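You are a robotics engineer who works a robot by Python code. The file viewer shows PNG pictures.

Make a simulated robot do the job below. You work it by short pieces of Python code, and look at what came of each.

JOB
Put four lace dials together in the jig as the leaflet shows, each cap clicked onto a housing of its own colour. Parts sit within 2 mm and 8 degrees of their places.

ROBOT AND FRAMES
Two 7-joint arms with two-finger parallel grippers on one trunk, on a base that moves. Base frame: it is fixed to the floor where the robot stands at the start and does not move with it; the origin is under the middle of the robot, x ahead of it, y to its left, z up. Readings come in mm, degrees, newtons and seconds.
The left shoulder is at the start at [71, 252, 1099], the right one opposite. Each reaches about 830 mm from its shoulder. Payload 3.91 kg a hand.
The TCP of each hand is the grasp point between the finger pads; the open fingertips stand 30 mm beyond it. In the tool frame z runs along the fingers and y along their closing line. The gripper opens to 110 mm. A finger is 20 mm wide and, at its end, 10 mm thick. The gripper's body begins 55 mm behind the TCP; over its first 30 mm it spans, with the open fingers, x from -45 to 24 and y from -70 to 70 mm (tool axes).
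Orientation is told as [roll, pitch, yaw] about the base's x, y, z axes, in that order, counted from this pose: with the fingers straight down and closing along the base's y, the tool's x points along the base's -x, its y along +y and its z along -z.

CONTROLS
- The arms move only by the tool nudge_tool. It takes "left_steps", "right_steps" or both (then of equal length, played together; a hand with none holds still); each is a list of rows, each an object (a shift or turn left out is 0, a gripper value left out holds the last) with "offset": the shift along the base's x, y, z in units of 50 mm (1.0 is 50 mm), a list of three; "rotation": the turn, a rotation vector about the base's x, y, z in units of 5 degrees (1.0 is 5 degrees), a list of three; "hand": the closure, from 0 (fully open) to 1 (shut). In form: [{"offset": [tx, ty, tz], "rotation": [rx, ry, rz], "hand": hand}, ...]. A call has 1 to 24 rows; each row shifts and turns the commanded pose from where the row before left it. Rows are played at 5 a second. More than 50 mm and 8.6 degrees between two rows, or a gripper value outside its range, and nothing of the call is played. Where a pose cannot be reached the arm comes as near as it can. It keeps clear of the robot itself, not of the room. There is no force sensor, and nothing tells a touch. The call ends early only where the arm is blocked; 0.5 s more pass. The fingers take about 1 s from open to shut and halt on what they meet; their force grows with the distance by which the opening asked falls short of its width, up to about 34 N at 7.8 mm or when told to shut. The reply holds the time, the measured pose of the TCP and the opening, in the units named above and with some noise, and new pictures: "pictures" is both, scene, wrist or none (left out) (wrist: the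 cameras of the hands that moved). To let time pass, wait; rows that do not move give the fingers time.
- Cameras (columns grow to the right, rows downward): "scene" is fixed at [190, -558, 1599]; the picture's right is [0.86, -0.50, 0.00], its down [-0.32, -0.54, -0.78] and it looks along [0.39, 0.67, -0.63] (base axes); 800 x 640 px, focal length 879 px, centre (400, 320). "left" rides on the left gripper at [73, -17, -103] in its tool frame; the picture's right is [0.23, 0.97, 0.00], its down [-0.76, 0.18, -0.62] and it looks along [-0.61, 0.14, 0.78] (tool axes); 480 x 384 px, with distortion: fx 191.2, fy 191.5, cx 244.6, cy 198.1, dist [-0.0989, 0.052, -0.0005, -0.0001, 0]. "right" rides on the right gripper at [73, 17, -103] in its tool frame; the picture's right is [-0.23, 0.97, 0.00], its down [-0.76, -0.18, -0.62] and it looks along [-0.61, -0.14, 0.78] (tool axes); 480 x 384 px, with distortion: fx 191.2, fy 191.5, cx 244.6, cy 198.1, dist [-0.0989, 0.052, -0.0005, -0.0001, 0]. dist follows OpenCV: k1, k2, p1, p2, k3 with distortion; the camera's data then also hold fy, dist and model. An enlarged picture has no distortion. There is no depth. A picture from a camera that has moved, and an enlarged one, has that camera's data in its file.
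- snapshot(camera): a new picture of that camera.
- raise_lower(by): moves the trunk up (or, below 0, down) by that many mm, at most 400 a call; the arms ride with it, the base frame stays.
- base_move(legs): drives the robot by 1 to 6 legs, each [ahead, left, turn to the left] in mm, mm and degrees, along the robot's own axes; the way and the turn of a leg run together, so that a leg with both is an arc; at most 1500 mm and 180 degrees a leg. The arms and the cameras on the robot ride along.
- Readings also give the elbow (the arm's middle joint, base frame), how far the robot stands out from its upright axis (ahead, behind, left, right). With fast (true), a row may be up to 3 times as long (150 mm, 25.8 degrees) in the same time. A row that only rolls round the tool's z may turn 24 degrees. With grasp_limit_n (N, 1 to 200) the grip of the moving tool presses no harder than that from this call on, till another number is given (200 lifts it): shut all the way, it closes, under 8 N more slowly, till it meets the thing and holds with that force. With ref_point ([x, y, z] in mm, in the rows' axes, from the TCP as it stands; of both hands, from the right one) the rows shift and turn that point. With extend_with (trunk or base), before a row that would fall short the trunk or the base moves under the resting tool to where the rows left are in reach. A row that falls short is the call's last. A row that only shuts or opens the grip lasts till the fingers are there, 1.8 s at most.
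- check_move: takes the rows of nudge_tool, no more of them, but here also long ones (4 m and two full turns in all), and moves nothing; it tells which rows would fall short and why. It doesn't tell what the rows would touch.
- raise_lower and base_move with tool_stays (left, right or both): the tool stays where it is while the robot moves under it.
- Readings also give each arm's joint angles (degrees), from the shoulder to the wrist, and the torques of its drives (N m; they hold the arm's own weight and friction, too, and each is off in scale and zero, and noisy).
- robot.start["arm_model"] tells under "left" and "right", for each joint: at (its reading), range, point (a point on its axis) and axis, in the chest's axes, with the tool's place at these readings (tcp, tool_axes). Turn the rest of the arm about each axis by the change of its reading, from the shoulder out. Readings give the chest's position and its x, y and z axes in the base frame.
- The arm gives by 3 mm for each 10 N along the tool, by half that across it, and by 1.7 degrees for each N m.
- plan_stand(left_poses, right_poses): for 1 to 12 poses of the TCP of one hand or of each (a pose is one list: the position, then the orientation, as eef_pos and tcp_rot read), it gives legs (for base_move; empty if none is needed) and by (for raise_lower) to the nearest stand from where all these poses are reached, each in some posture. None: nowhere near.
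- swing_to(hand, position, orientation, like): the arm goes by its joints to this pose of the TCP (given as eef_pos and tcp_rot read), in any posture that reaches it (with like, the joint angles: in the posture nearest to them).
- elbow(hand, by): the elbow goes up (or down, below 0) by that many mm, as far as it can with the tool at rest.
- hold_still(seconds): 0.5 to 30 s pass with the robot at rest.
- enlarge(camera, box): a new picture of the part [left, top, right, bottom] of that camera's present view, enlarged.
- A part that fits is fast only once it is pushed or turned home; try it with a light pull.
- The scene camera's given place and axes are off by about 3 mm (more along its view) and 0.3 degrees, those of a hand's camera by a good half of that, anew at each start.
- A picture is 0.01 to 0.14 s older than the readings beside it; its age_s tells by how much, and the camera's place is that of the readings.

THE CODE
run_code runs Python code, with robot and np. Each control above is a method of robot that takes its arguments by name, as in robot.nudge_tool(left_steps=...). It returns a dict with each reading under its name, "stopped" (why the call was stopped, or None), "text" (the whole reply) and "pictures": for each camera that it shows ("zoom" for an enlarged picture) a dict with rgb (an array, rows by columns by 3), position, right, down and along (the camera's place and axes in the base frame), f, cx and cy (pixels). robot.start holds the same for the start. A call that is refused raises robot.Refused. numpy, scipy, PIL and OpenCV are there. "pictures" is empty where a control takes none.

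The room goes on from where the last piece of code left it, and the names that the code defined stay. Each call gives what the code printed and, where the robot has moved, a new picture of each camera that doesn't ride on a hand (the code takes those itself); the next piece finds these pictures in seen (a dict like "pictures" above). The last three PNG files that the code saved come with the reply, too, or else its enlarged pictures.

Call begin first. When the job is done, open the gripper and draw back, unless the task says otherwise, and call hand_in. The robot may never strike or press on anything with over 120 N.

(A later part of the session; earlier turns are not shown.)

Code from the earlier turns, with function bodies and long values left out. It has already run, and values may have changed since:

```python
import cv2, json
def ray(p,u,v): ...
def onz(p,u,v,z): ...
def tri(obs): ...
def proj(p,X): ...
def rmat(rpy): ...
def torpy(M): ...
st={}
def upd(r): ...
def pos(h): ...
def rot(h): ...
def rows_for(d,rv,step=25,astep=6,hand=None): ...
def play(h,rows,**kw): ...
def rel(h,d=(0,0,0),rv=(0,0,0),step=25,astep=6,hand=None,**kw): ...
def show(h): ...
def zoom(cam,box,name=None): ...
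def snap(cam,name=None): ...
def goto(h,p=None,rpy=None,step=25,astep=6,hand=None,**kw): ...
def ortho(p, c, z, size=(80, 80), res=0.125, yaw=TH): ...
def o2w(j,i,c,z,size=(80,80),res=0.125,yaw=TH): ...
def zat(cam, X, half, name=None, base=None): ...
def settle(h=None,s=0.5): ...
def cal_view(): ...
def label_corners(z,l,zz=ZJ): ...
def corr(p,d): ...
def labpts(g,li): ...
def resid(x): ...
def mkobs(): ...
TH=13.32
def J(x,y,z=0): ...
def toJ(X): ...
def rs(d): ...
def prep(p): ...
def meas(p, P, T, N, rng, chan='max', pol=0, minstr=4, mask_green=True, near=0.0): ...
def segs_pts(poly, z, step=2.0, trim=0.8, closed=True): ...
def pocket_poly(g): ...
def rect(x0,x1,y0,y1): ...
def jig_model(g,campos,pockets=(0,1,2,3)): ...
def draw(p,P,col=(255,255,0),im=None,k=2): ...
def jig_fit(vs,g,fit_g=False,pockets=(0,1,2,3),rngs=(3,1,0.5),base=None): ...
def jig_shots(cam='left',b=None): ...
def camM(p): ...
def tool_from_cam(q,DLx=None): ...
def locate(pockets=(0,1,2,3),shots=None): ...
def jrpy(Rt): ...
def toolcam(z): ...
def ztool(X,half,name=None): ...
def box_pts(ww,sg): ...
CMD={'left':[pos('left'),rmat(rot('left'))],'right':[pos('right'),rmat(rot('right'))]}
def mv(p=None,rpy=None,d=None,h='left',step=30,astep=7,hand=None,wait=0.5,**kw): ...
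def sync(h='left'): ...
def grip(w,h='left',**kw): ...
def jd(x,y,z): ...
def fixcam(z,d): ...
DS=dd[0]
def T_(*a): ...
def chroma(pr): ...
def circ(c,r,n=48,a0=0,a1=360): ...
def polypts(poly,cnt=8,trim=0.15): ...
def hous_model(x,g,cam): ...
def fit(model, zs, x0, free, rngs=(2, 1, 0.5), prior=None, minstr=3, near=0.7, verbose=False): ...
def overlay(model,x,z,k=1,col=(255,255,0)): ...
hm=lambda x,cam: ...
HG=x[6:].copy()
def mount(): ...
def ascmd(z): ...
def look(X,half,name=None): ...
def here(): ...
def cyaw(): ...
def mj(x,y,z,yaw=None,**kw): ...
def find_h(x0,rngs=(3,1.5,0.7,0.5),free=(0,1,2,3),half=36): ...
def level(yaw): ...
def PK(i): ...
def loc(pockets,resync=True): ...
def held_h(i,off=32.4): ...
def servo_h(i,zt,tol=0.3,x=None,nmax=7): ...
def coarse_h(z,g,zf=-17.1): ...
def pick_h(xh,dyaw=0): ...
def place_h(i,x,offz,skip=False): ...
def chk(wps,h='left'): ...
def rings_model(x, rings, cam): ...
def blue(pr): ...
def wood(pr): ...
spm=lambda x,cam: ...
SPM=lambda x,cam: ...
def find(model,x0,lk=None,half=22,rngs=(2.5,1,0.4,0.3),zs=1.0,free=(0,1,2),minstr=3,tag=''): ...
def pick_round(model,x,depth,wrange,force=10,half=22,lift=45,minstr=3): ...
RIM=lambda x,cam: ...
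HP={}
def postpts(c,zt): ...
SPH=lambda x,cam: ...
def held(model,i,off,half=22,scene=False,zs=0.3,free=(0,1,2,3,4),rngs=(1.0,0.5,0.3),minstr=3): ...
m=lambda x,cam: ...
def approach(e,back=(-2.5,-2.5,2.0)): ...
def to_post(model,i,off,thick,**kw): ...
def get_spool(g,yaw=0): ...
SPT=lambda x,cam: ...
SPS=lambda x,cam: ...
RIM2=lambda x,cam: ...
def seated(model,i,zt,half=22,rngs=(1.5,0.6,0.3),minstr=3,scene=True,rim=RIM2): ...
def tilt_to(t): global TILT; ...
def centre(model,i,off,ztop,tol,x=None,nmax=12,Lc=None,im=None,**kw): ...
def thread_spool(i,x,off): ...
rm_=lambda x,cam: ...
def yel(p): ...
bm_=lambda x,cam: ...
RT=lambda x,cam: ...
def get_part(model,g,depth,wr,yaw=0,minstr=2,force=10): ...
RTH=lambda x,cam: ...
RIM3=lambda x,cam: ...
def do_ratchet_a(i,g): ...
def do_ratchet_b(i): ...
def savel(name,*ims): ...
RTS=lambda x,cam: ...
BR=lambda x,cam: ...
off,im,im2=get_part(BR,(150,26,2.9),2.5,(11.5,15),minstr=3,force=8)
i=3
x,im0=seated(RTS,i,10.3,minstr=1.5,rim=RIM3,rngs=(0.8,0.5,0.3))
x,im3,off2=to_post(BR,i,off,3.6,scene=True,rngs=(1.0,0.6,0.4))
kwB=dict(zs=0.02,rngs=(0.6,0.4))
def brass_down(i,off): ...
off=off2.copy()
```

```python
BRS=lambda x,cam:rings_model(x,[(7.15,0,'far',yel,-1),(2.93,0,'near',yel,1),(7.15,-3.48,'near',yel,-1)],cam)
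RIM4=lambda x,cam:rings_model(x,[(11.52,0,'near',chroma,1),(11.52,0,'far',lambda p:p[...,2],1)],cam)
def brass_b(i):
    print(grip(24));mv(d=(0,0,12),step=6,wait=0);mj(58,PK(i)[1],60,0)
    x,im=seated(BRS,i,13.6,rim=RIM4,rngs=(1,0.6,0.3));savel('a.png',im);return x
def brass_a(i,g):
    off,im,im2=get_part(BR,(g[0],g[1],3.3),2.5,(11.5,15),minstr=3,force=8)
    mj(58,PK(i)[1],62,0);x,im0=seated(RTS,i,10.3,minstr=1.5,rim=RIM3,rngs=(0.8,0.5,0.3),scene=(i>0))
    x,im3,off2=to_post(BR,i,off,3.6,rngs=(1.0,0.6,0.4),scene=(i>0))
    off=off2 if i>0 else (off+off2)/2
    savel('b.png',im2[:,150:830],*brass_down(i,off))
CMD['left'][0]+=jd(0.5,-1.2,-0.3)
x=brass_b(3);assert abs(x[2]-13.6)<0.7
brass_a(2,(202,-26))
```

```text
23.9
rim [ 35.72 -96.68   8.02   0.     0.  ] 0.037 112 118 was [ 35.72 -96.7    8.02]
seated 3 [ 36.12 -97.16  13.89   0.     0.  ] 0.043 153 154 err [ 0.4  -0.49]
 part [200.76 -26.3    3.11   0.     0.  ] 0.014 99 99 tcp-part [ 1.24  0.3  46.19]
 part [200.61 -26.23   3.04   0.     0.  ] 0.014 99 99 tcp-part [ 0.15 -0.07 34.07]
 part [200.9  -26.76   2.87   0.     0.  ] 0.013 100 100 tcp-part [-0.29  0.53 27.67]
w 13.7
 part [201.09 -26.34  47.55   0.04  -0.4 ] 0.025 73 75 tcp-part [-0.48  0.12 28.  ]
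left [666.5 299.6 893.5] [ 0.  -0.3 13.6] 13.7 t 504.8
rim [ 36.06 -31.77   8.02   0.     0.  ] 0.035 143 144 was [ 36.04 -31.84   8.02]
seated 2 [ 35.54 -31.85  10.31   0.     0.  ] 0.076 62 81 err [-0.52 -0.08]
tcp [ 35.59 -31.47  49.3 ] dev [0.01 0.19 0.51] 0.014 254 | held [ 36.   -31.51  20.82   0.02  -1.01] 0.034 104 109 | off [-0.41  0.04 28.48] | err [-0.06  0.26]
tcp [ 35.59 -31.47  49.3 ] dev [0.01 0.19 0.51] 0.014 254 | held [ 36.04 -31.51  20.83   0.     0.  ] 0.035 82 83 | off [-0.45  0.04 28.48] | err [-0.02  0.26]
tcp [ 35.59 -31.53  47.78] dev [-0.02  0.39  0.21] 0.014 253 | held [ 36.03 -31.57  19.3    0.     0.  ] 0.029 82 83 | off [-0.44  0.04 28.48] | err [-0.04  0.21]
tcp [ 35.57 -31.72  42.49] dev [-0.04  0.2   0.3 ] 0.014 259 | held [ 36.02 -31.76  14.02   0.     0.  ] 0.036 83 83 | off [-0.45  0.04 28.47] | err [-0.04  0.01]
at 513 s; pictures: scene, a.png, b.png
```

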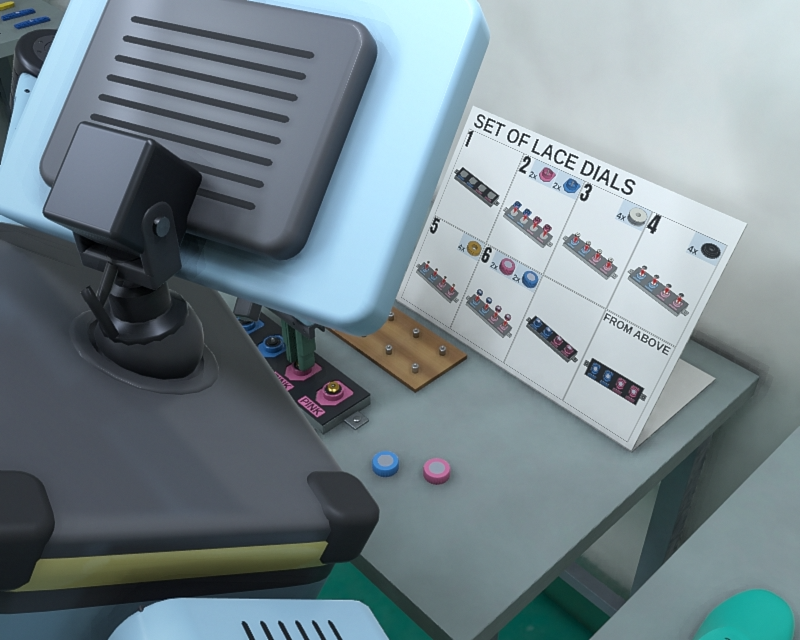

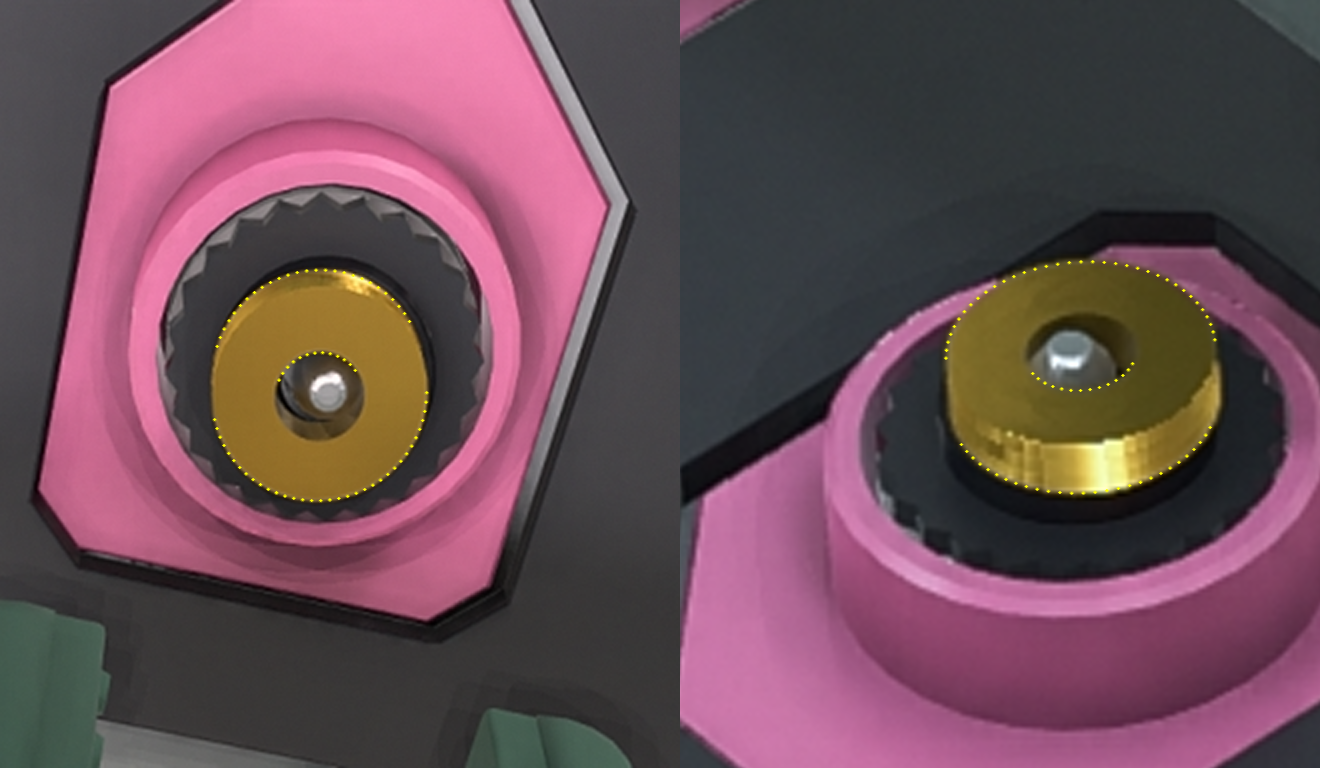

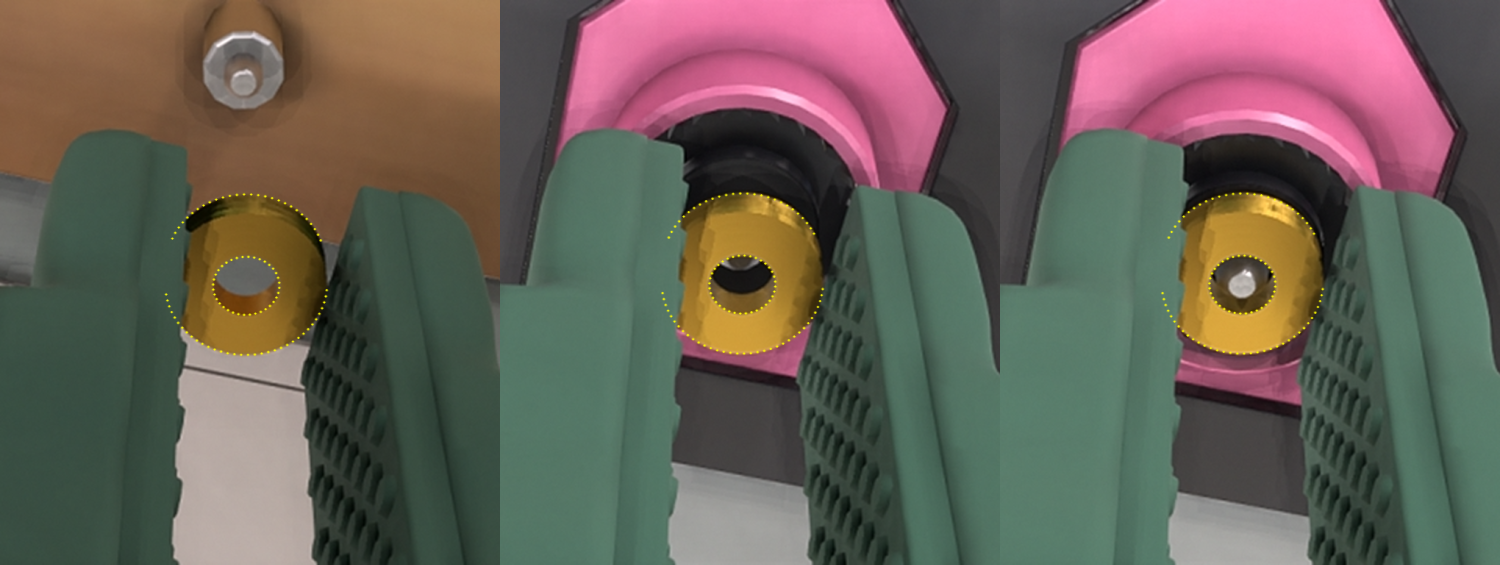

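```python
x=brass_b(2);assert abs(x[2]-13.8)<0.7
brass_a(1,(202,26))
```

```text
24.0
rim [ 36.07 -31.8    8.02   0.     0.  ] 0.035 111 113 was [ 36.06 -31.77   8.02]
seated 2 [ 35.94 -31.79  13.94   0.     0.  ] 0.041 151 152 err [-0.12  0.01]
 part [201.39  25.6    2.78   0.     0.  ] 0.014 99 99 tcp-part [ 0.61  0.4  46.52]
 part [201.55  25.8    2.78   0.     0.  ] 0.017 99 99 tcp-part [-0.16 -0.2  34.01]
 part [201.79  26.09   3.11   0.     0.  ] 0.013 99 99 tcp-part [-0.24 -0.29 27.17]
w 13.6
 part [201.55  25.83  47.62  -0.11  -0.65] 0.03 71 77 tcp-part [-0.   -0.03 27.66]
left [655.3 350.5 893.1] [ 0.1  0.  13.5] 13.6 t 527.8
rim [36.26 31.42  8.02  0.    0.  ] 0.039 144 144 was [36.25 31.38  8.02]
seated 1 [35.7  31.45 10.34  0.    0.  ] 0.073 68 84 err [-0.56  0.03]
tcp [36.52 31.21 48.93] dev [ 0.26 -0.17  0.47] 0.012 247 | held [36.72 31.28 20.92  0.61 -1.55] 0.039 101 105 | off [-0.2  -0.07 28.01] | err [ 0.46 -0.13]
tcp [36.52 31.21 48.93] dev [ 0.26 -0.17  0.47] 0.011 247 | held [36.76 31.29 20.92  0.    0.  ] 0.043 81 81 | off [-0.24 -0.08 28.  ] | err [ 0.5  -0.13]
tcp [36.52 31.14 47.44] dev [ 0.76 -0.37  0.31] 0.012 251 | held [36.77 31.21 19.44  0.    0.  ] 0.049 83 84 | off [-0.25 -0.07 28.  ] | err [ 0.51 -0.21]
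tcp [35.8  31.81 47.48] dev [0.3  0.2  0.35] 0.01 249 | held [36.06 31.88 19.48  0.    0.  ] 0.047 81 81 | off [-0.26 -0.06 28.  ] | err [-0.2   0.46]
tcp [35.8  31.73 46.99] dev [ 0.23  0.27 -0.14] 0.011 252 | held [36.05 31.8  18.99  0.    0.  ] 0.051 82 83 | off [-0.25 -0.07 28.  ] | err [-0.21  0.39]
tcp [35.9  31.49 42.67] dev [0.34 0.02 0.13] 0.011 252 | held [36.16 31.56 14.67  0.    0.  ] 0.05 82 82 | off [-0.26 -0.07 28.  ] | err [-0.1   0.14]
at 537 s; pictures: scene, a.png, b.png
```

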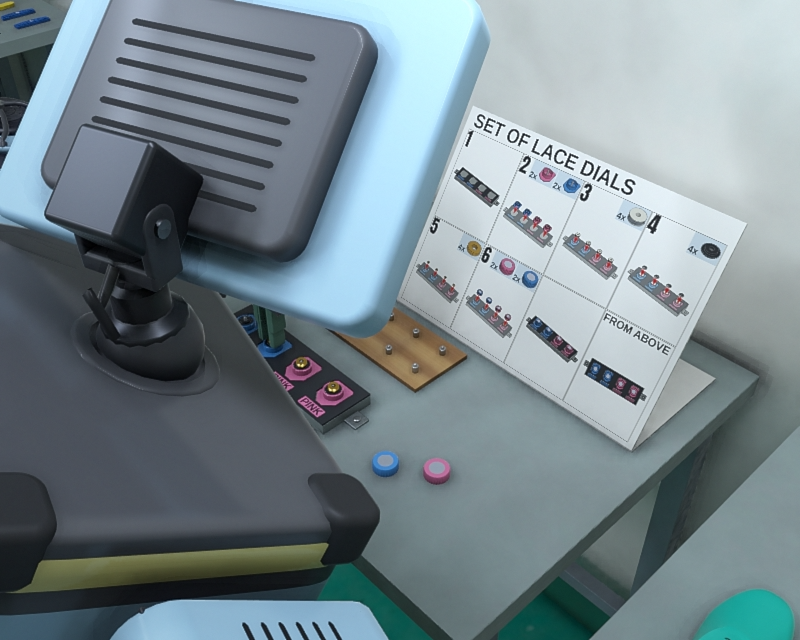

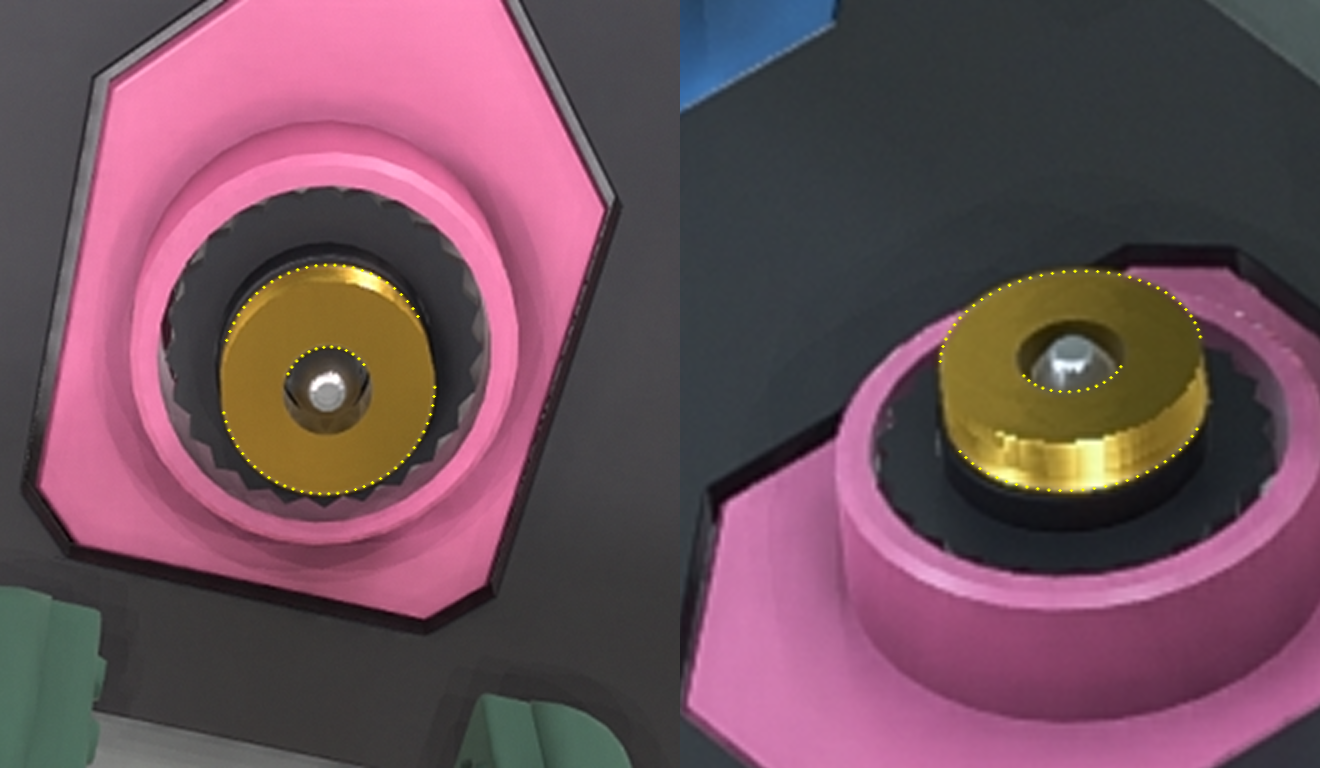

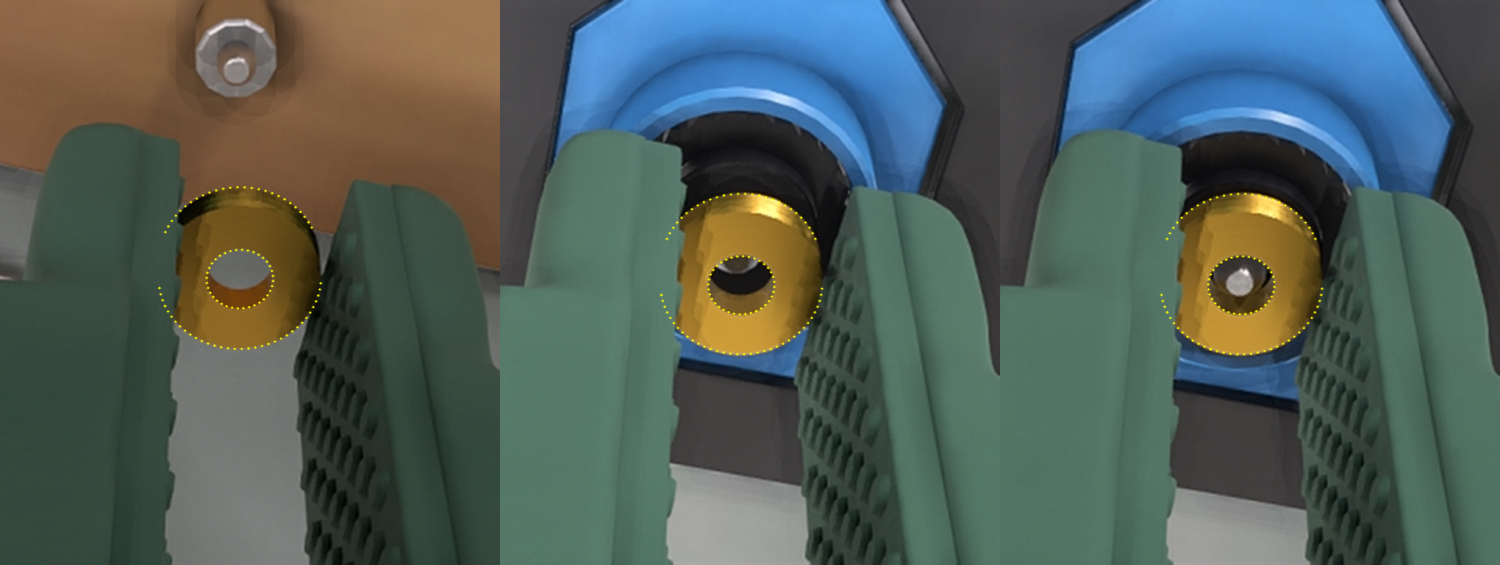

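```python
x=brass_b(1);assert abs(x[2]-13.8)<0.7
brass_a(0,(150,78))
```

```text
23.8
rim [36.26 31.42  8.02  0.    0.  ] 0.033 113 116 was [36.26 31.42  8.02]
seated 1 [36.1  31.52 13.92  0.    0.  ] 0.047 156 156 err [-0.16  0.1 ]
 part [149.58  78.47   2.97   0.     0.  ] 0.015 99 99 tcp-part [ 0.42 -0.47 46.33]
 part [149.34  77.55   3.     0.     0.  ] 0.014 100 100 tcp-part [ 0.24  0.92 33.97]
 part [149.69  77.64   3.06   0.     0.  ] 0.015 99 99 tcp-part [-0.35 -0.08 27.44]
w 14.0
 part [154.2   78.59  40.18   0.9   -8.37] 0.099 64 86 tcp-part [-4.86 -1.03 35.32]
left [594.3 388.  893.4] [ 0.1  0.  13.2] 14.0 t 551.9
rim [36.26 95.4   8.02  0.    0.  ] 0.022 72 72 was [36.27 95.36  8.02]
seated 0 [38.56 95.8   2.46  0.    0.  ] 0.066 37 40 err [2.3  0.39]
tcp [30.75 94.49 56.31] dev [-0.64  0.12  0.18] 0.01 185 | held [31.23 94.39 28.83 -0.37 -0.61] 0.026 75 82 | off [-0.47  0.11 27.48] | err [-5.03 -1.02]
tcp [30.75 94.49 56.31] dev [-0.65  0.12  0.19] 0.01 185 | held [33.61 95.03 24.92  0.    0.  ] 0.113 55 85 | off [-2.86 -0.55 31.4 ] | err [-2.65 -0.37]
tcp [34.21 94.64 50.64] dev [ 0.16 -0.1  -0.16] 0.007 181 | held [37.1  95.15 19.25  0.    0.  ] 0.096 51 83 | off [-2.89 -0.51 31.4 ] | err [ 0.84 -0.26]
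tcp [34.4  94.82 50.68] dev [ 0.79 -0.06 -0.12] 0.009 179 | held [37.05 95.15 19.29  0.    0.  ] 0.089 55 84 | off [-2.65 -0.33 31.4 ] | err [ 0.8  -0.25]
tcp [33.62 95.54 50.61] dev [ 0.12  0.45 -0.2 ] 0.009 181 | held [36.25 95.9  19.22  0.    0.  ] 0.102 55 82 | off [-2.63 -0.36 31.39] | err [-0.01  0.5 ]
tcp [33.63 94.86 42.53] dev [ 0.13 -0.23 -0.06] 0.009 177 | held [36.02 95.33 11.14  0.    0.  ] 0.173 49 85 | off [-2.39 -0.47 31.39] | err [-0.23 -0.07]
at 563 s; pictures: scene, a.png, b.png
```

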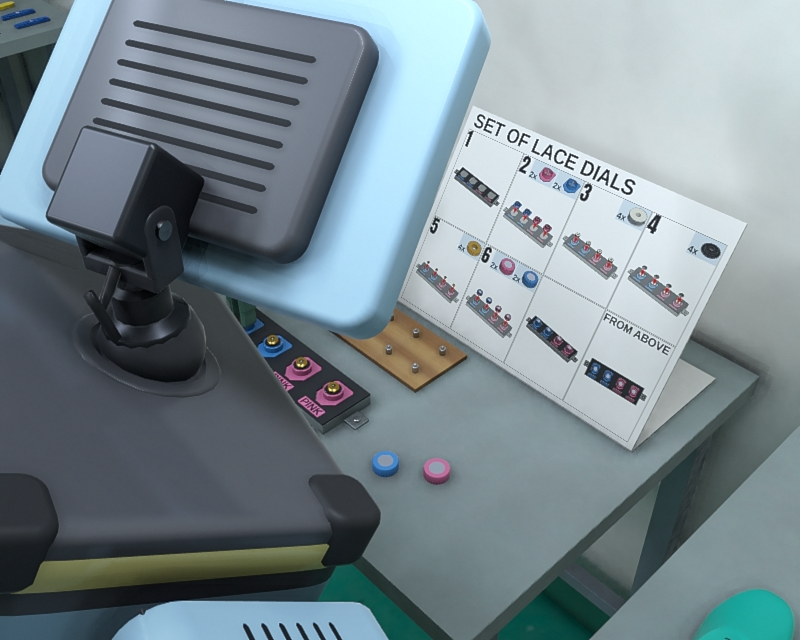

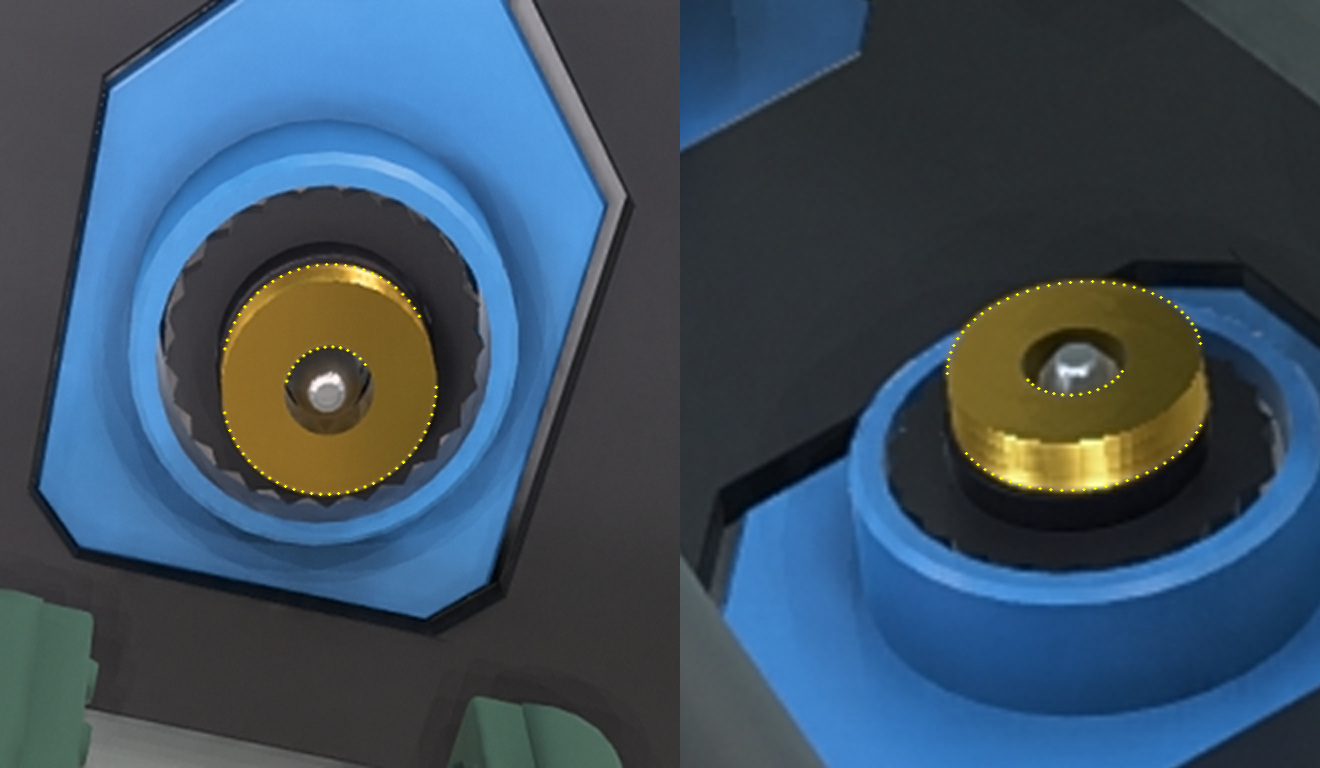

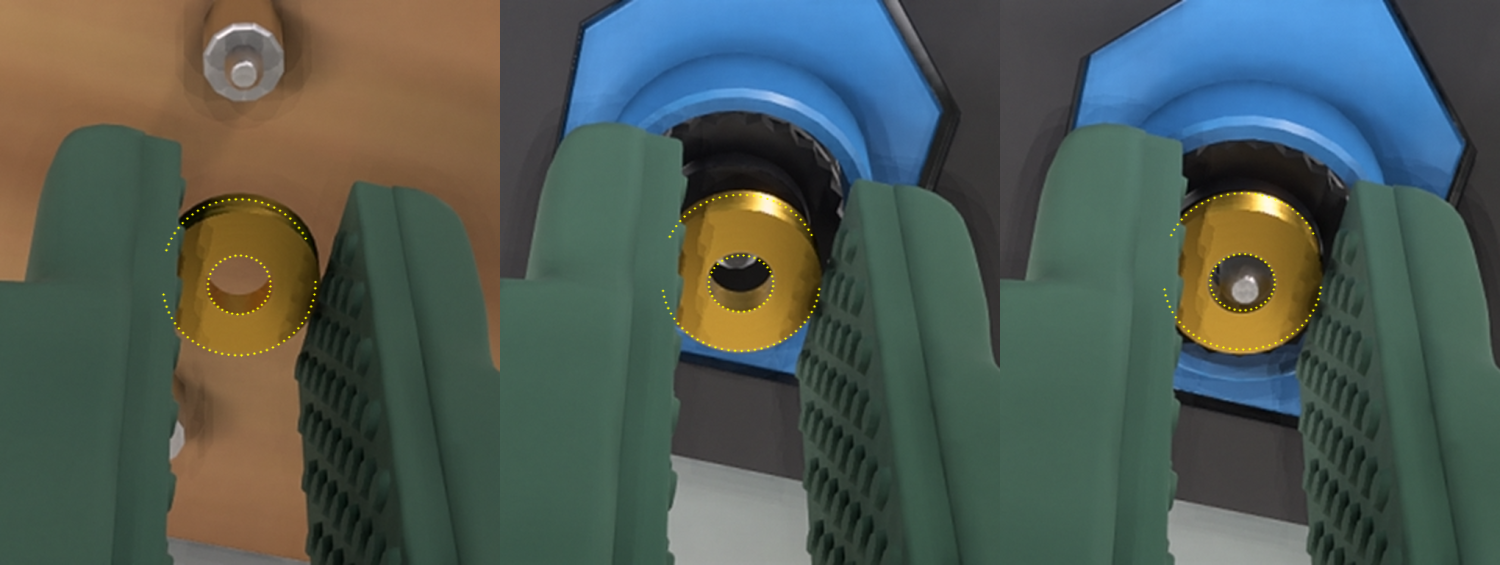

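```python
off=np.array([-0.4,0.05,27.6])
x,im,Lc=held(BR,0,off,zs=0.5);print(Lc['rpy'])
z=Lc['look'](J(36,96,3),34);m=lambda x,c:hous_model(x,HG,c)
xh,e,n,n0=fit(m,[z],np.r_[35.8,95.4,-1.4,0,0,0],list(range(6)),(1.5,0.7,0.4),prior={2:(-1.4,0.7),4:(0,3),5:(0,3)});print(xh,e,n,n0)
savel('a.png',im,overlay(m,xh,z,2))
zs=corr(zat('scene',J(36,96,8),22),DS);savel('b.png',cv2.resize(zs['rgb'][200:440,250:550],None,fx=3,fy=3,interpolation=cv2.INTER_CUBIC))
```

```text
tcp [33.62 94.86 42.54] dev [ 0.12 -0.23 -0.06] 0.009 177 | held [33.78 94.67 15.4  -0.38 -1.97] 0.013 79 80 | off [-0.17  0.19 27.13] | err [-2.47 -0.73]
[-0.28  0.07  0.94]
[36.7  96.53 -3.19  1.13  5.75 -2.05] 0.053 43 50
at 569 s; pictures: a.png, b.png
```

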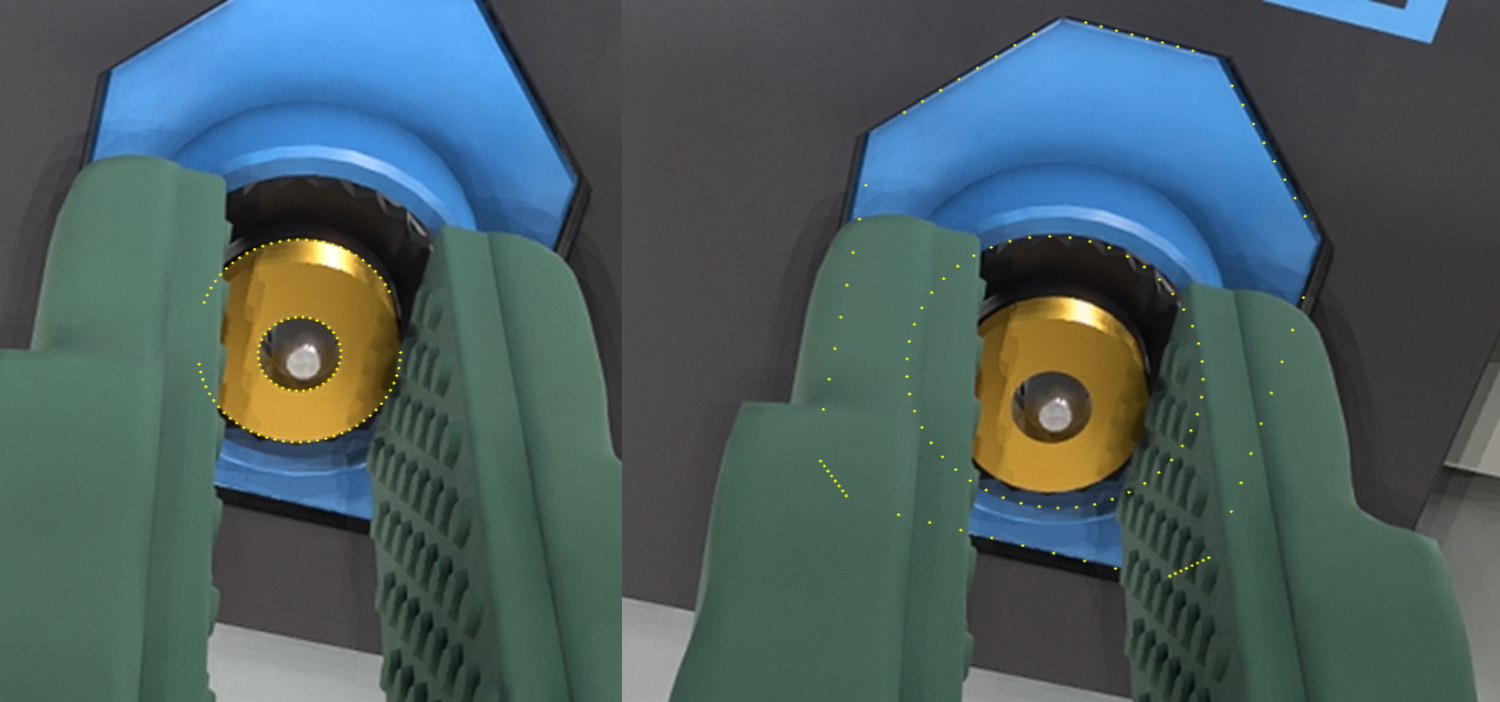

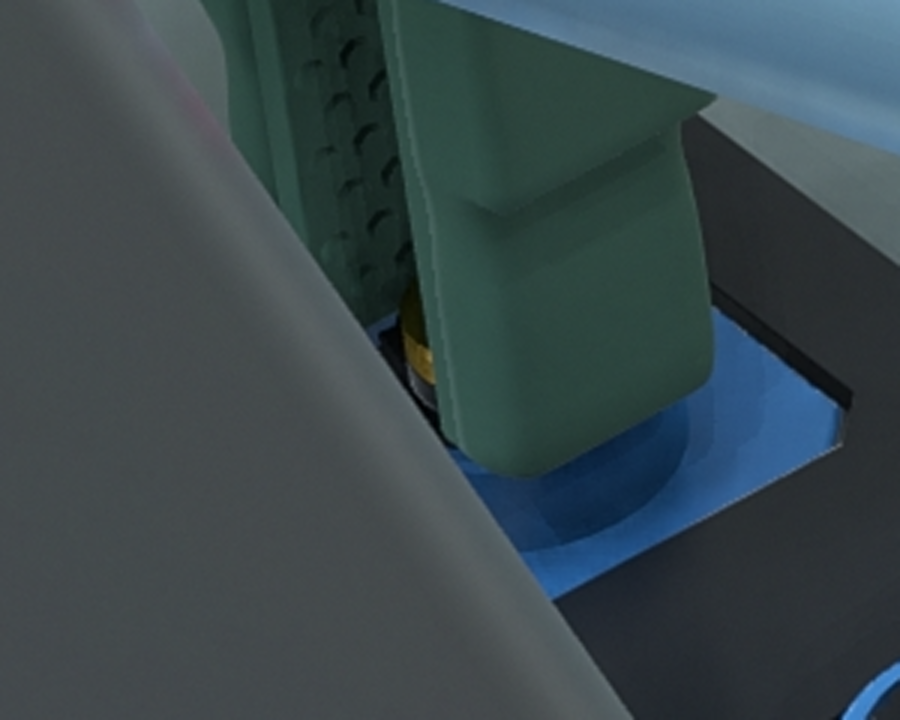

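```python
mv(d=jd(1.7,0.5,-0.3),step=1);x,im1,Lc=held(BR,0,off,zs=0.3);savel('b.png',im1)
x=brass_b(0)
Lc=loc([]);z=Lc['look'](J(36,96,3),34)
HF=lambda x,cam:[hous_model(x,HG,cam)[0]]+[e for e in rings_model(np.r_[x[:2],x[2]+9.45,x[4],x[5]],[(11.52,0,'near',chroma,1)],cam)]
xh,e,n,n0=fit(HF,[z],np.r_[HP[0][:2],-1.4,0,0,0],list(range(6)),(1.5,0.7,0.4),prior={2:(-1.4,0.7),4:(0,3),5:(0,3)});print(xh,e,n,n0)
savel('b.png',im1,overlay(HF,xh,z,2))
```

```text
tcp [35.42 95.31 41.98] dev [ 0.22 -0.29 -0.32] 0.008 182 | held [35.72 95.1  14.63 -0.17 -0.93] 0.013 82 82 | off [-0.3   0.21 27.35] | err [-0.54 -0.3 ]
23.9
rim [35.59 95.48  8.02  0.    0.  ] 0.032 100 105 was [36.26 95.4   8.02]
seated 0 [34.94 95.34 13.95  0.    0.  ] 0.047 153 153 err [-0.65 -0.14]
[35.85 95.57 -2.33 -0.09  0.12 -1.32] 0.031 84 92
at 577 s; pictures: scene, a.png, b.png
```

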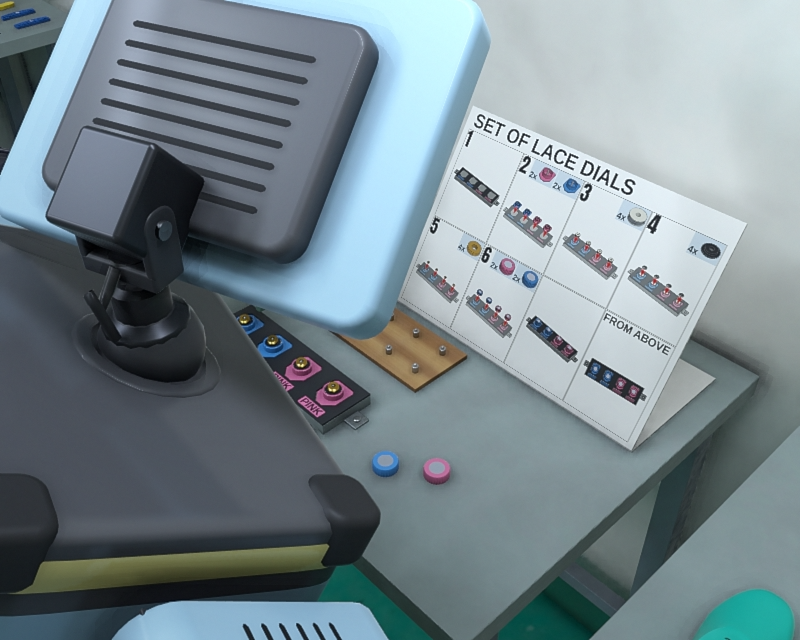

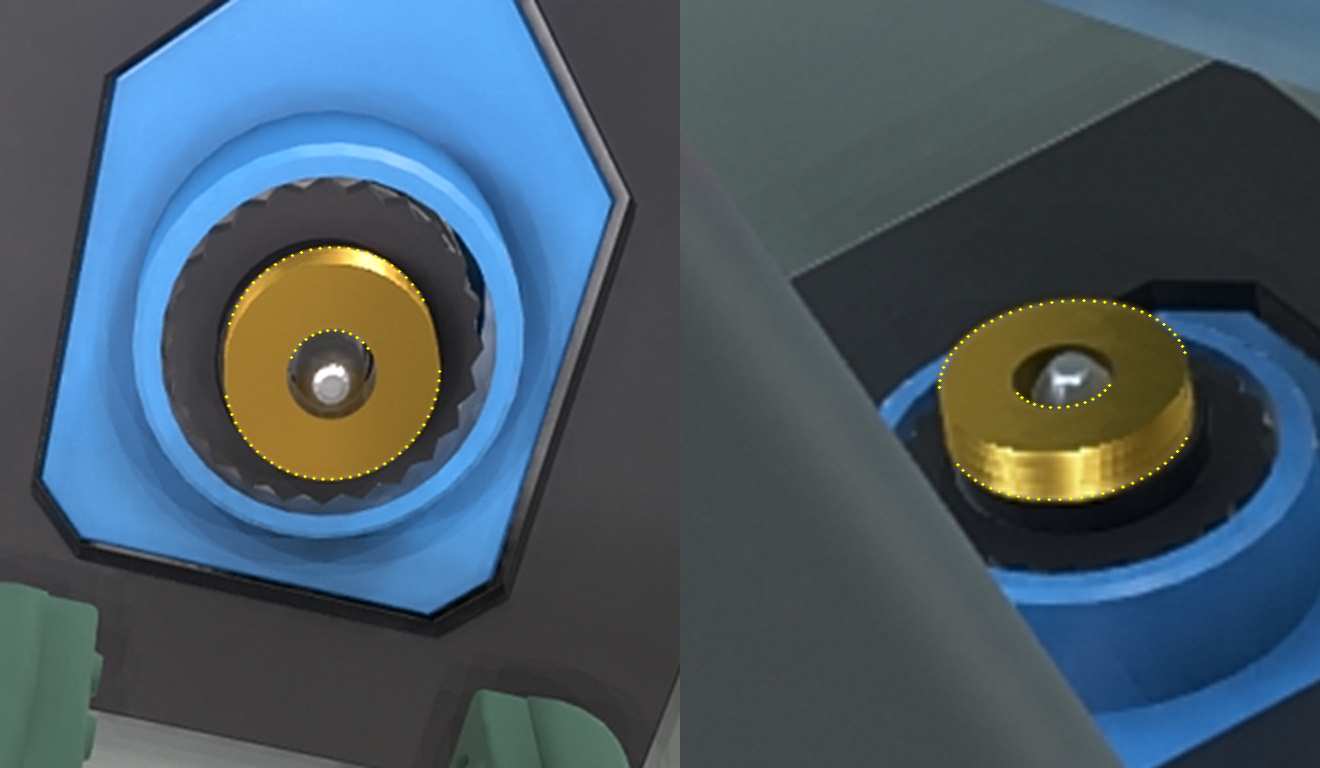

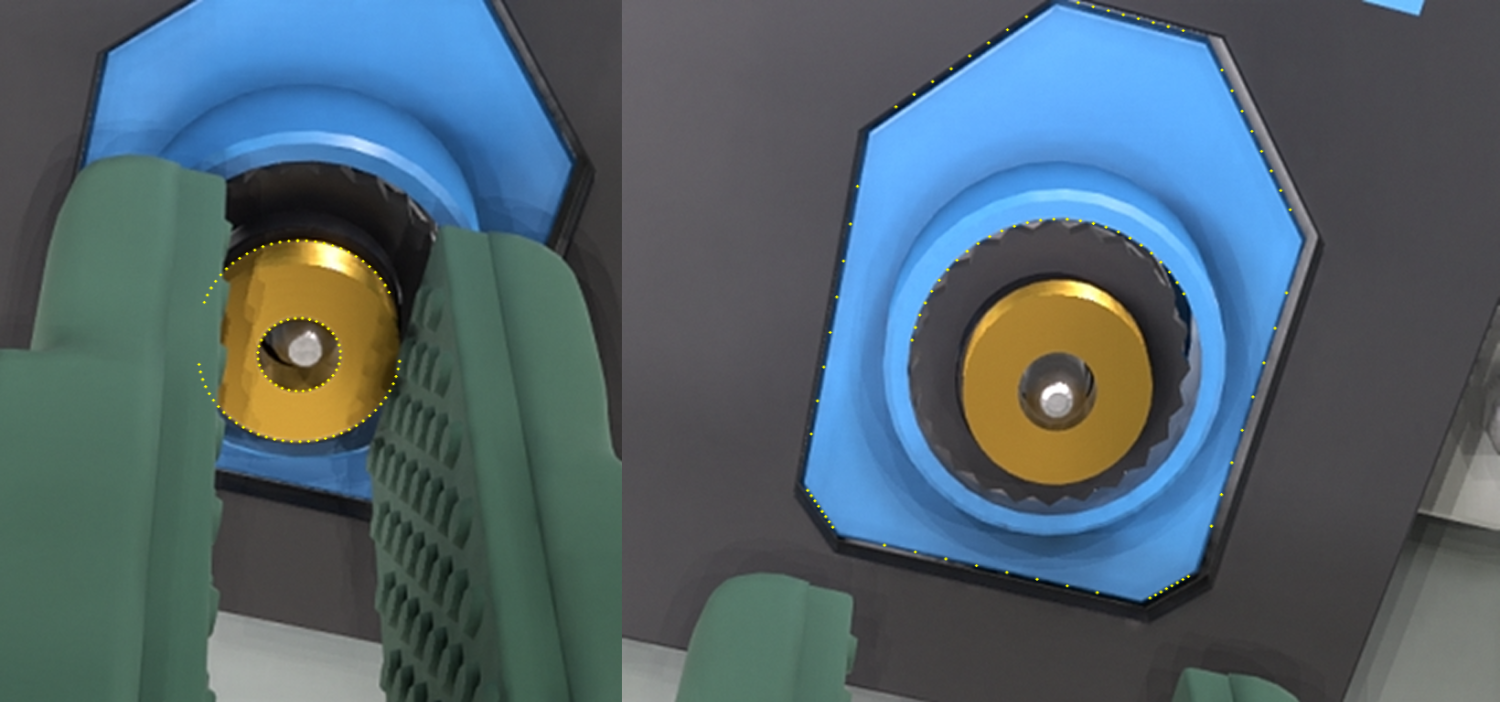

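```python
chk([(J(46,-160,70),(0,0,TH)),(J(9.5,-223,60),(0,0,TH)),(J(9.5,-223,15),(0,0,TH)),(J(46,-273,60),(0,0,TH)),(J(46,-273,15),(0,0,TH))])
sc=[corr(zat('scene',J(*g),24),DS) for g in [(9.5,-223,-8),(46,-273,-8)]]
mj(50,96,70);grip(60);mj(30,-195,65,step=40);Lc=loc([]);print(Lc['p'],Lc['dev'],Lc['e'],Lc['n'])
cz=Lc['look'](J(9.5,-223,-8),26)
savel('a.png',cv2.resize(cz['rgb'],None,fx=2,fy=2,interpolation=cv2.INTER_CUBIC)[:,150:830],cv2.resize(sc[0]['rgb'][224:416,310:490],None,fx=4,fy=4,interpolation=cv2.INTER_CUBIC));print(st['left_joint angles'])
```

```text
every row is in reach
[  28.52 -195.52   65.83] [-1.48 -0.52  0.83] 0.021776177148385242 203
[-30.5, 141.4, 50.5, 127.8, 97.5, -60.9, 92.3]
at 582 s; pictures: scene, a.png
```

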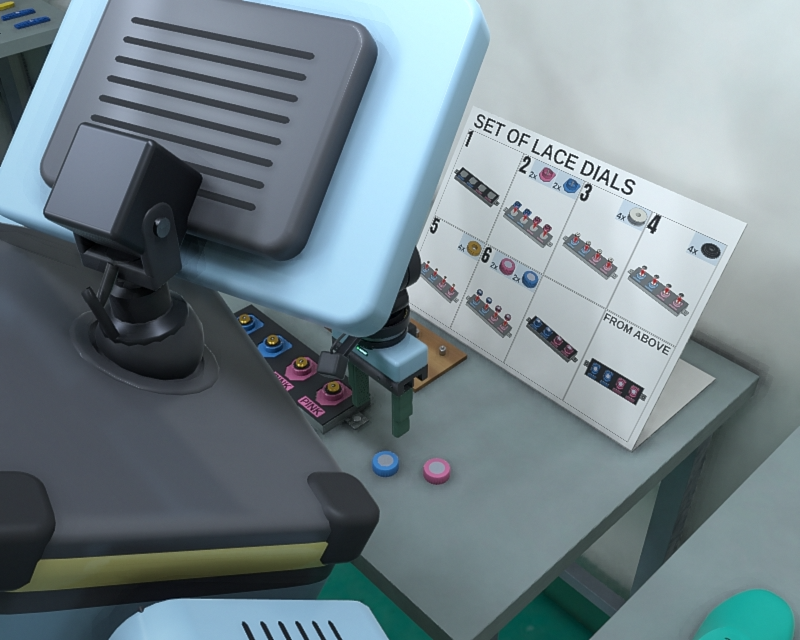

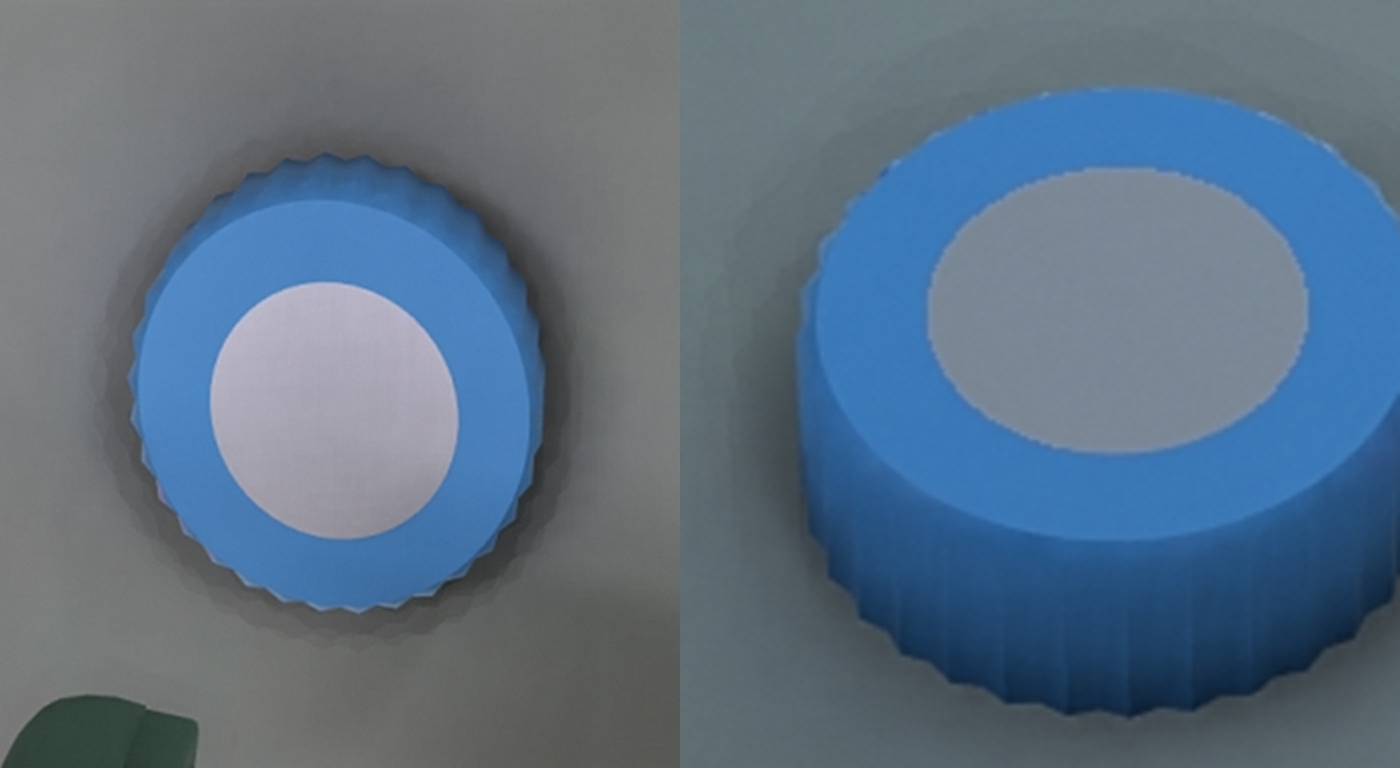

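```python
cm_=lambda x,cam:rings_model(x,[(x[5],0,'all',chroma,1),(x[6],0,'near','grey',-1),(x[7],-x[8],'near',chroma,-1),(x[7],-x[9],'far',chroma,-1)],cam)
x0=tri([(cz,(334+150)/2,410/2),(sc[0],(1118-680)/4+310,310/4+224)]);print(toJ(x0[0]),x0[1])
xc,e,n,n0=fit(cm_,[cz,sc[0]],np.r_[toJ(x0[0]),0,0,9.6,15.2,16,13,1],[0,1,2,5,6,7,8,9],(1.5,0.8,0.5,0.4));print(xc,e,n,n0)
savel('a.png',overlay(cm_,xc,cz,2)[:,150:830],overlay(cm_,xc,sc[0],4)[896:1664,1240:2040])
```

```text
[  10.53 -222.9    -6.61] [0.2, 0.2]
[  10.81 -222.74   -6.82    0.      0.      9.51   15.09   15.56   12.17    0.83] 0.045 304 327
at 582 s; pictures: a.png
```

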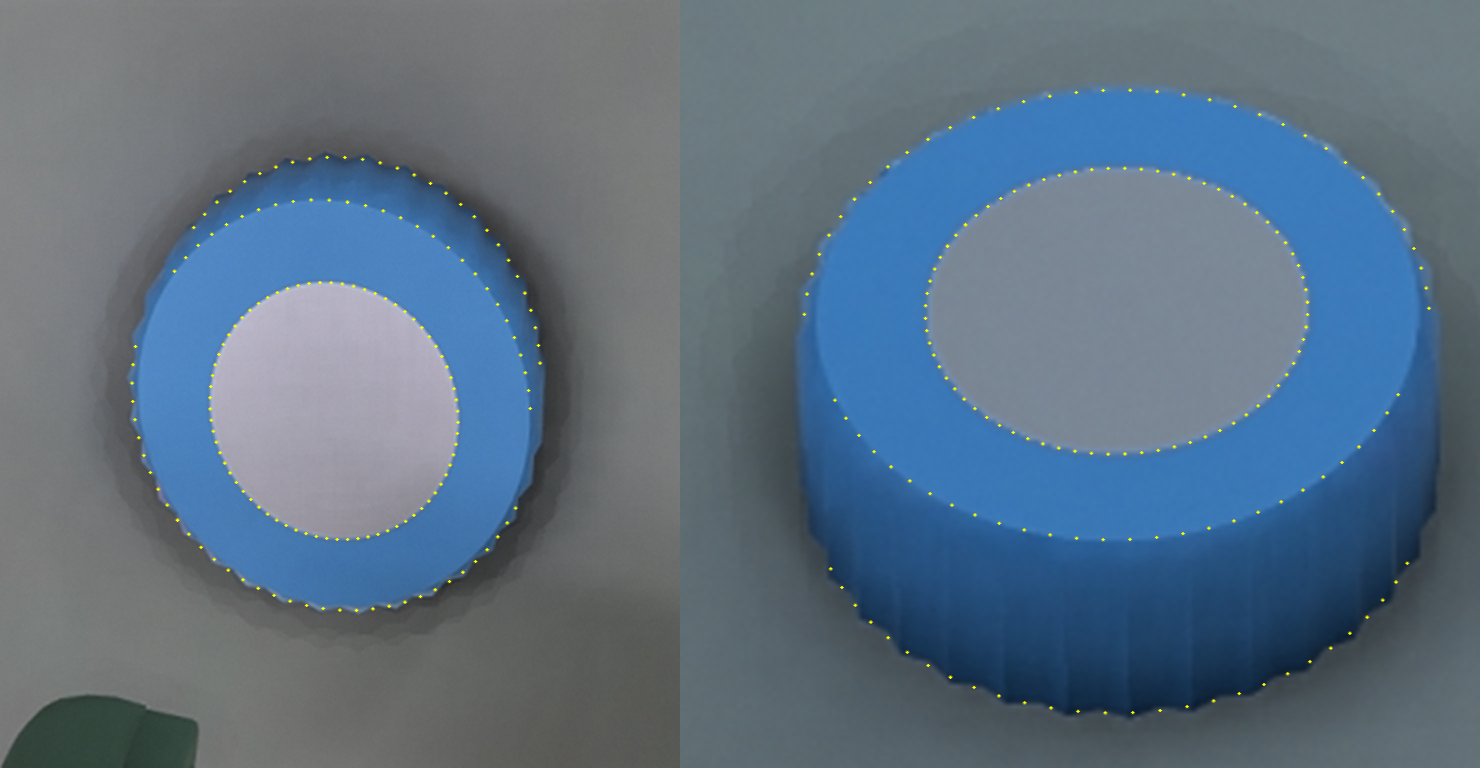

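```python
CAP=lambda x,cam:rings_model(x,[(9.51,0,'all',chroma,1),(15.09,0,'near','grey',-1),(15.56,-0.83,'far',chroma,-1),(15.56,-12.17,'near',chroma,-1)],cam)
CAPT=lambda x,cam:rings_model(x,[(9.51,0,'all',chroma,1),(15.09,0,'near','grey',-1)],cam)
def get_cap(g,yaw=0):
    g=np.array(g,float);grip(46)
    mj(g[0],g[1],here()[2],yaw);mj(g[0],g[1],g[2]+50);level(yaw)
    x,im=find(CAP,g,rngs=(4,2,1,0.5),zs=0.7,half=28);assert np.abs(x[:3]-g).max()<5
    mj(x[0],x[1],x[2]+35,step=12)
    x,im=find(CAP,x[:3],half=26,rngs=(2,0.8,0.4),zs=0.5);assert abs(x[2]-g[2])<2.5
    mj(x[0],x[1],x[2]+23,step=5)
    for k in range(3):
        x,im=find(CAP,x[:3],half=26,rngs=(1.5,0.6,0.4),zs=0.5);assert abs(x[2]-g[2])<2.5
        e=x[:3]+[0,0,23]-here()
        if abs(e[0])<0.8 and abs(e[1])<0.8 and abs(e[2])<1.2 or k==2: break
        mv(d=jd(*(e*0.8)))
    pre=here()-x[:3]
    w=grip(0,grasp_limit_n=20);print('w',w);assert 28<w<33
    mv(d=(0,0,10),step=5,wait=0);mv(d=(0,0,50),step=15)
    xg,im2=find(CAP,x[:3]+[0,0,60],half=26,rngs=(1.2,0.6,0.4),free=range(5),zs=0.4)
    off=here()-xg[:3];assert np.abs(off-pre).max()<1.5
    return off,im2
def rehouse(i):
    mj(62,PK(i)[1],72,0);x,im=seated(BRS,i,13.9,rim=RIM4,rngs=(1,0.6,0.3),scene=True);return im
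off,im2=get_cap((47,-272.5,-6.8))
i=3
im0=rehouse(i)
mj(*(np.r_[HP[i][:2],42]+off));level(0);mj(*(np.r_[HP[i][:2],29.5]+off),step=8)
x,im3,Lc=held(CAPT,i,off,half=26,scene=True,zs=0.7);savel('a.png',im2[:,150:830],im3)
```

```text
part [  48.32 -273.05   -7.1     0.      0.  ] 0.023 145 158 tcp-part [-1.32  0.55 50.3 ]
 part [  47.84 -273.83   -6.68    0.      0.  ] 0.025 134 149 tcp-part [ 0.49  0.78 34.59]
NOTE reading off command by [-1.66  2.59  8.64]
 part [  48.52 -272.63   -6.93    0.      0.  ] 0.175 13 21 tcp-part [-0.68 -1.2  23.25]
NOTE reading off command by [-3.07  2.33  6.94]
 part [  48.84 -271.94   -7.15    0.      0.  ] 0.126 12 18 tcp-part [-0.45 -0.93 23.27]
NOTE reading off command by [-2.35  2.72  8.06]
 part [  51.05 -271.08  -12.27    0.      0.  ] 0.222 11 23 tcp-part [-2.31 -1.05 28.17]
Traceback (most recent call last):
  File "code78", line 24, in <module>
    off,im2=get_cap((47,-272.5,-6.8))
            ~~~~~~~^^^^^^^^^^^^^^^^^^
  File "code78", line 12, in get_cap
    x,im=find(CAP,x[:3],half=26,rngs=(1.5,0.6,0.4),zs=0.5);assert abs(x[2]-g[2])<2.5
                                                                  ^^^^^^^^^^^^^^^^^^
AssertionError
at 592 s; pictures: scene, 2323_zoom.png, 2327_zoom.png, 2331_zoom.png
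```

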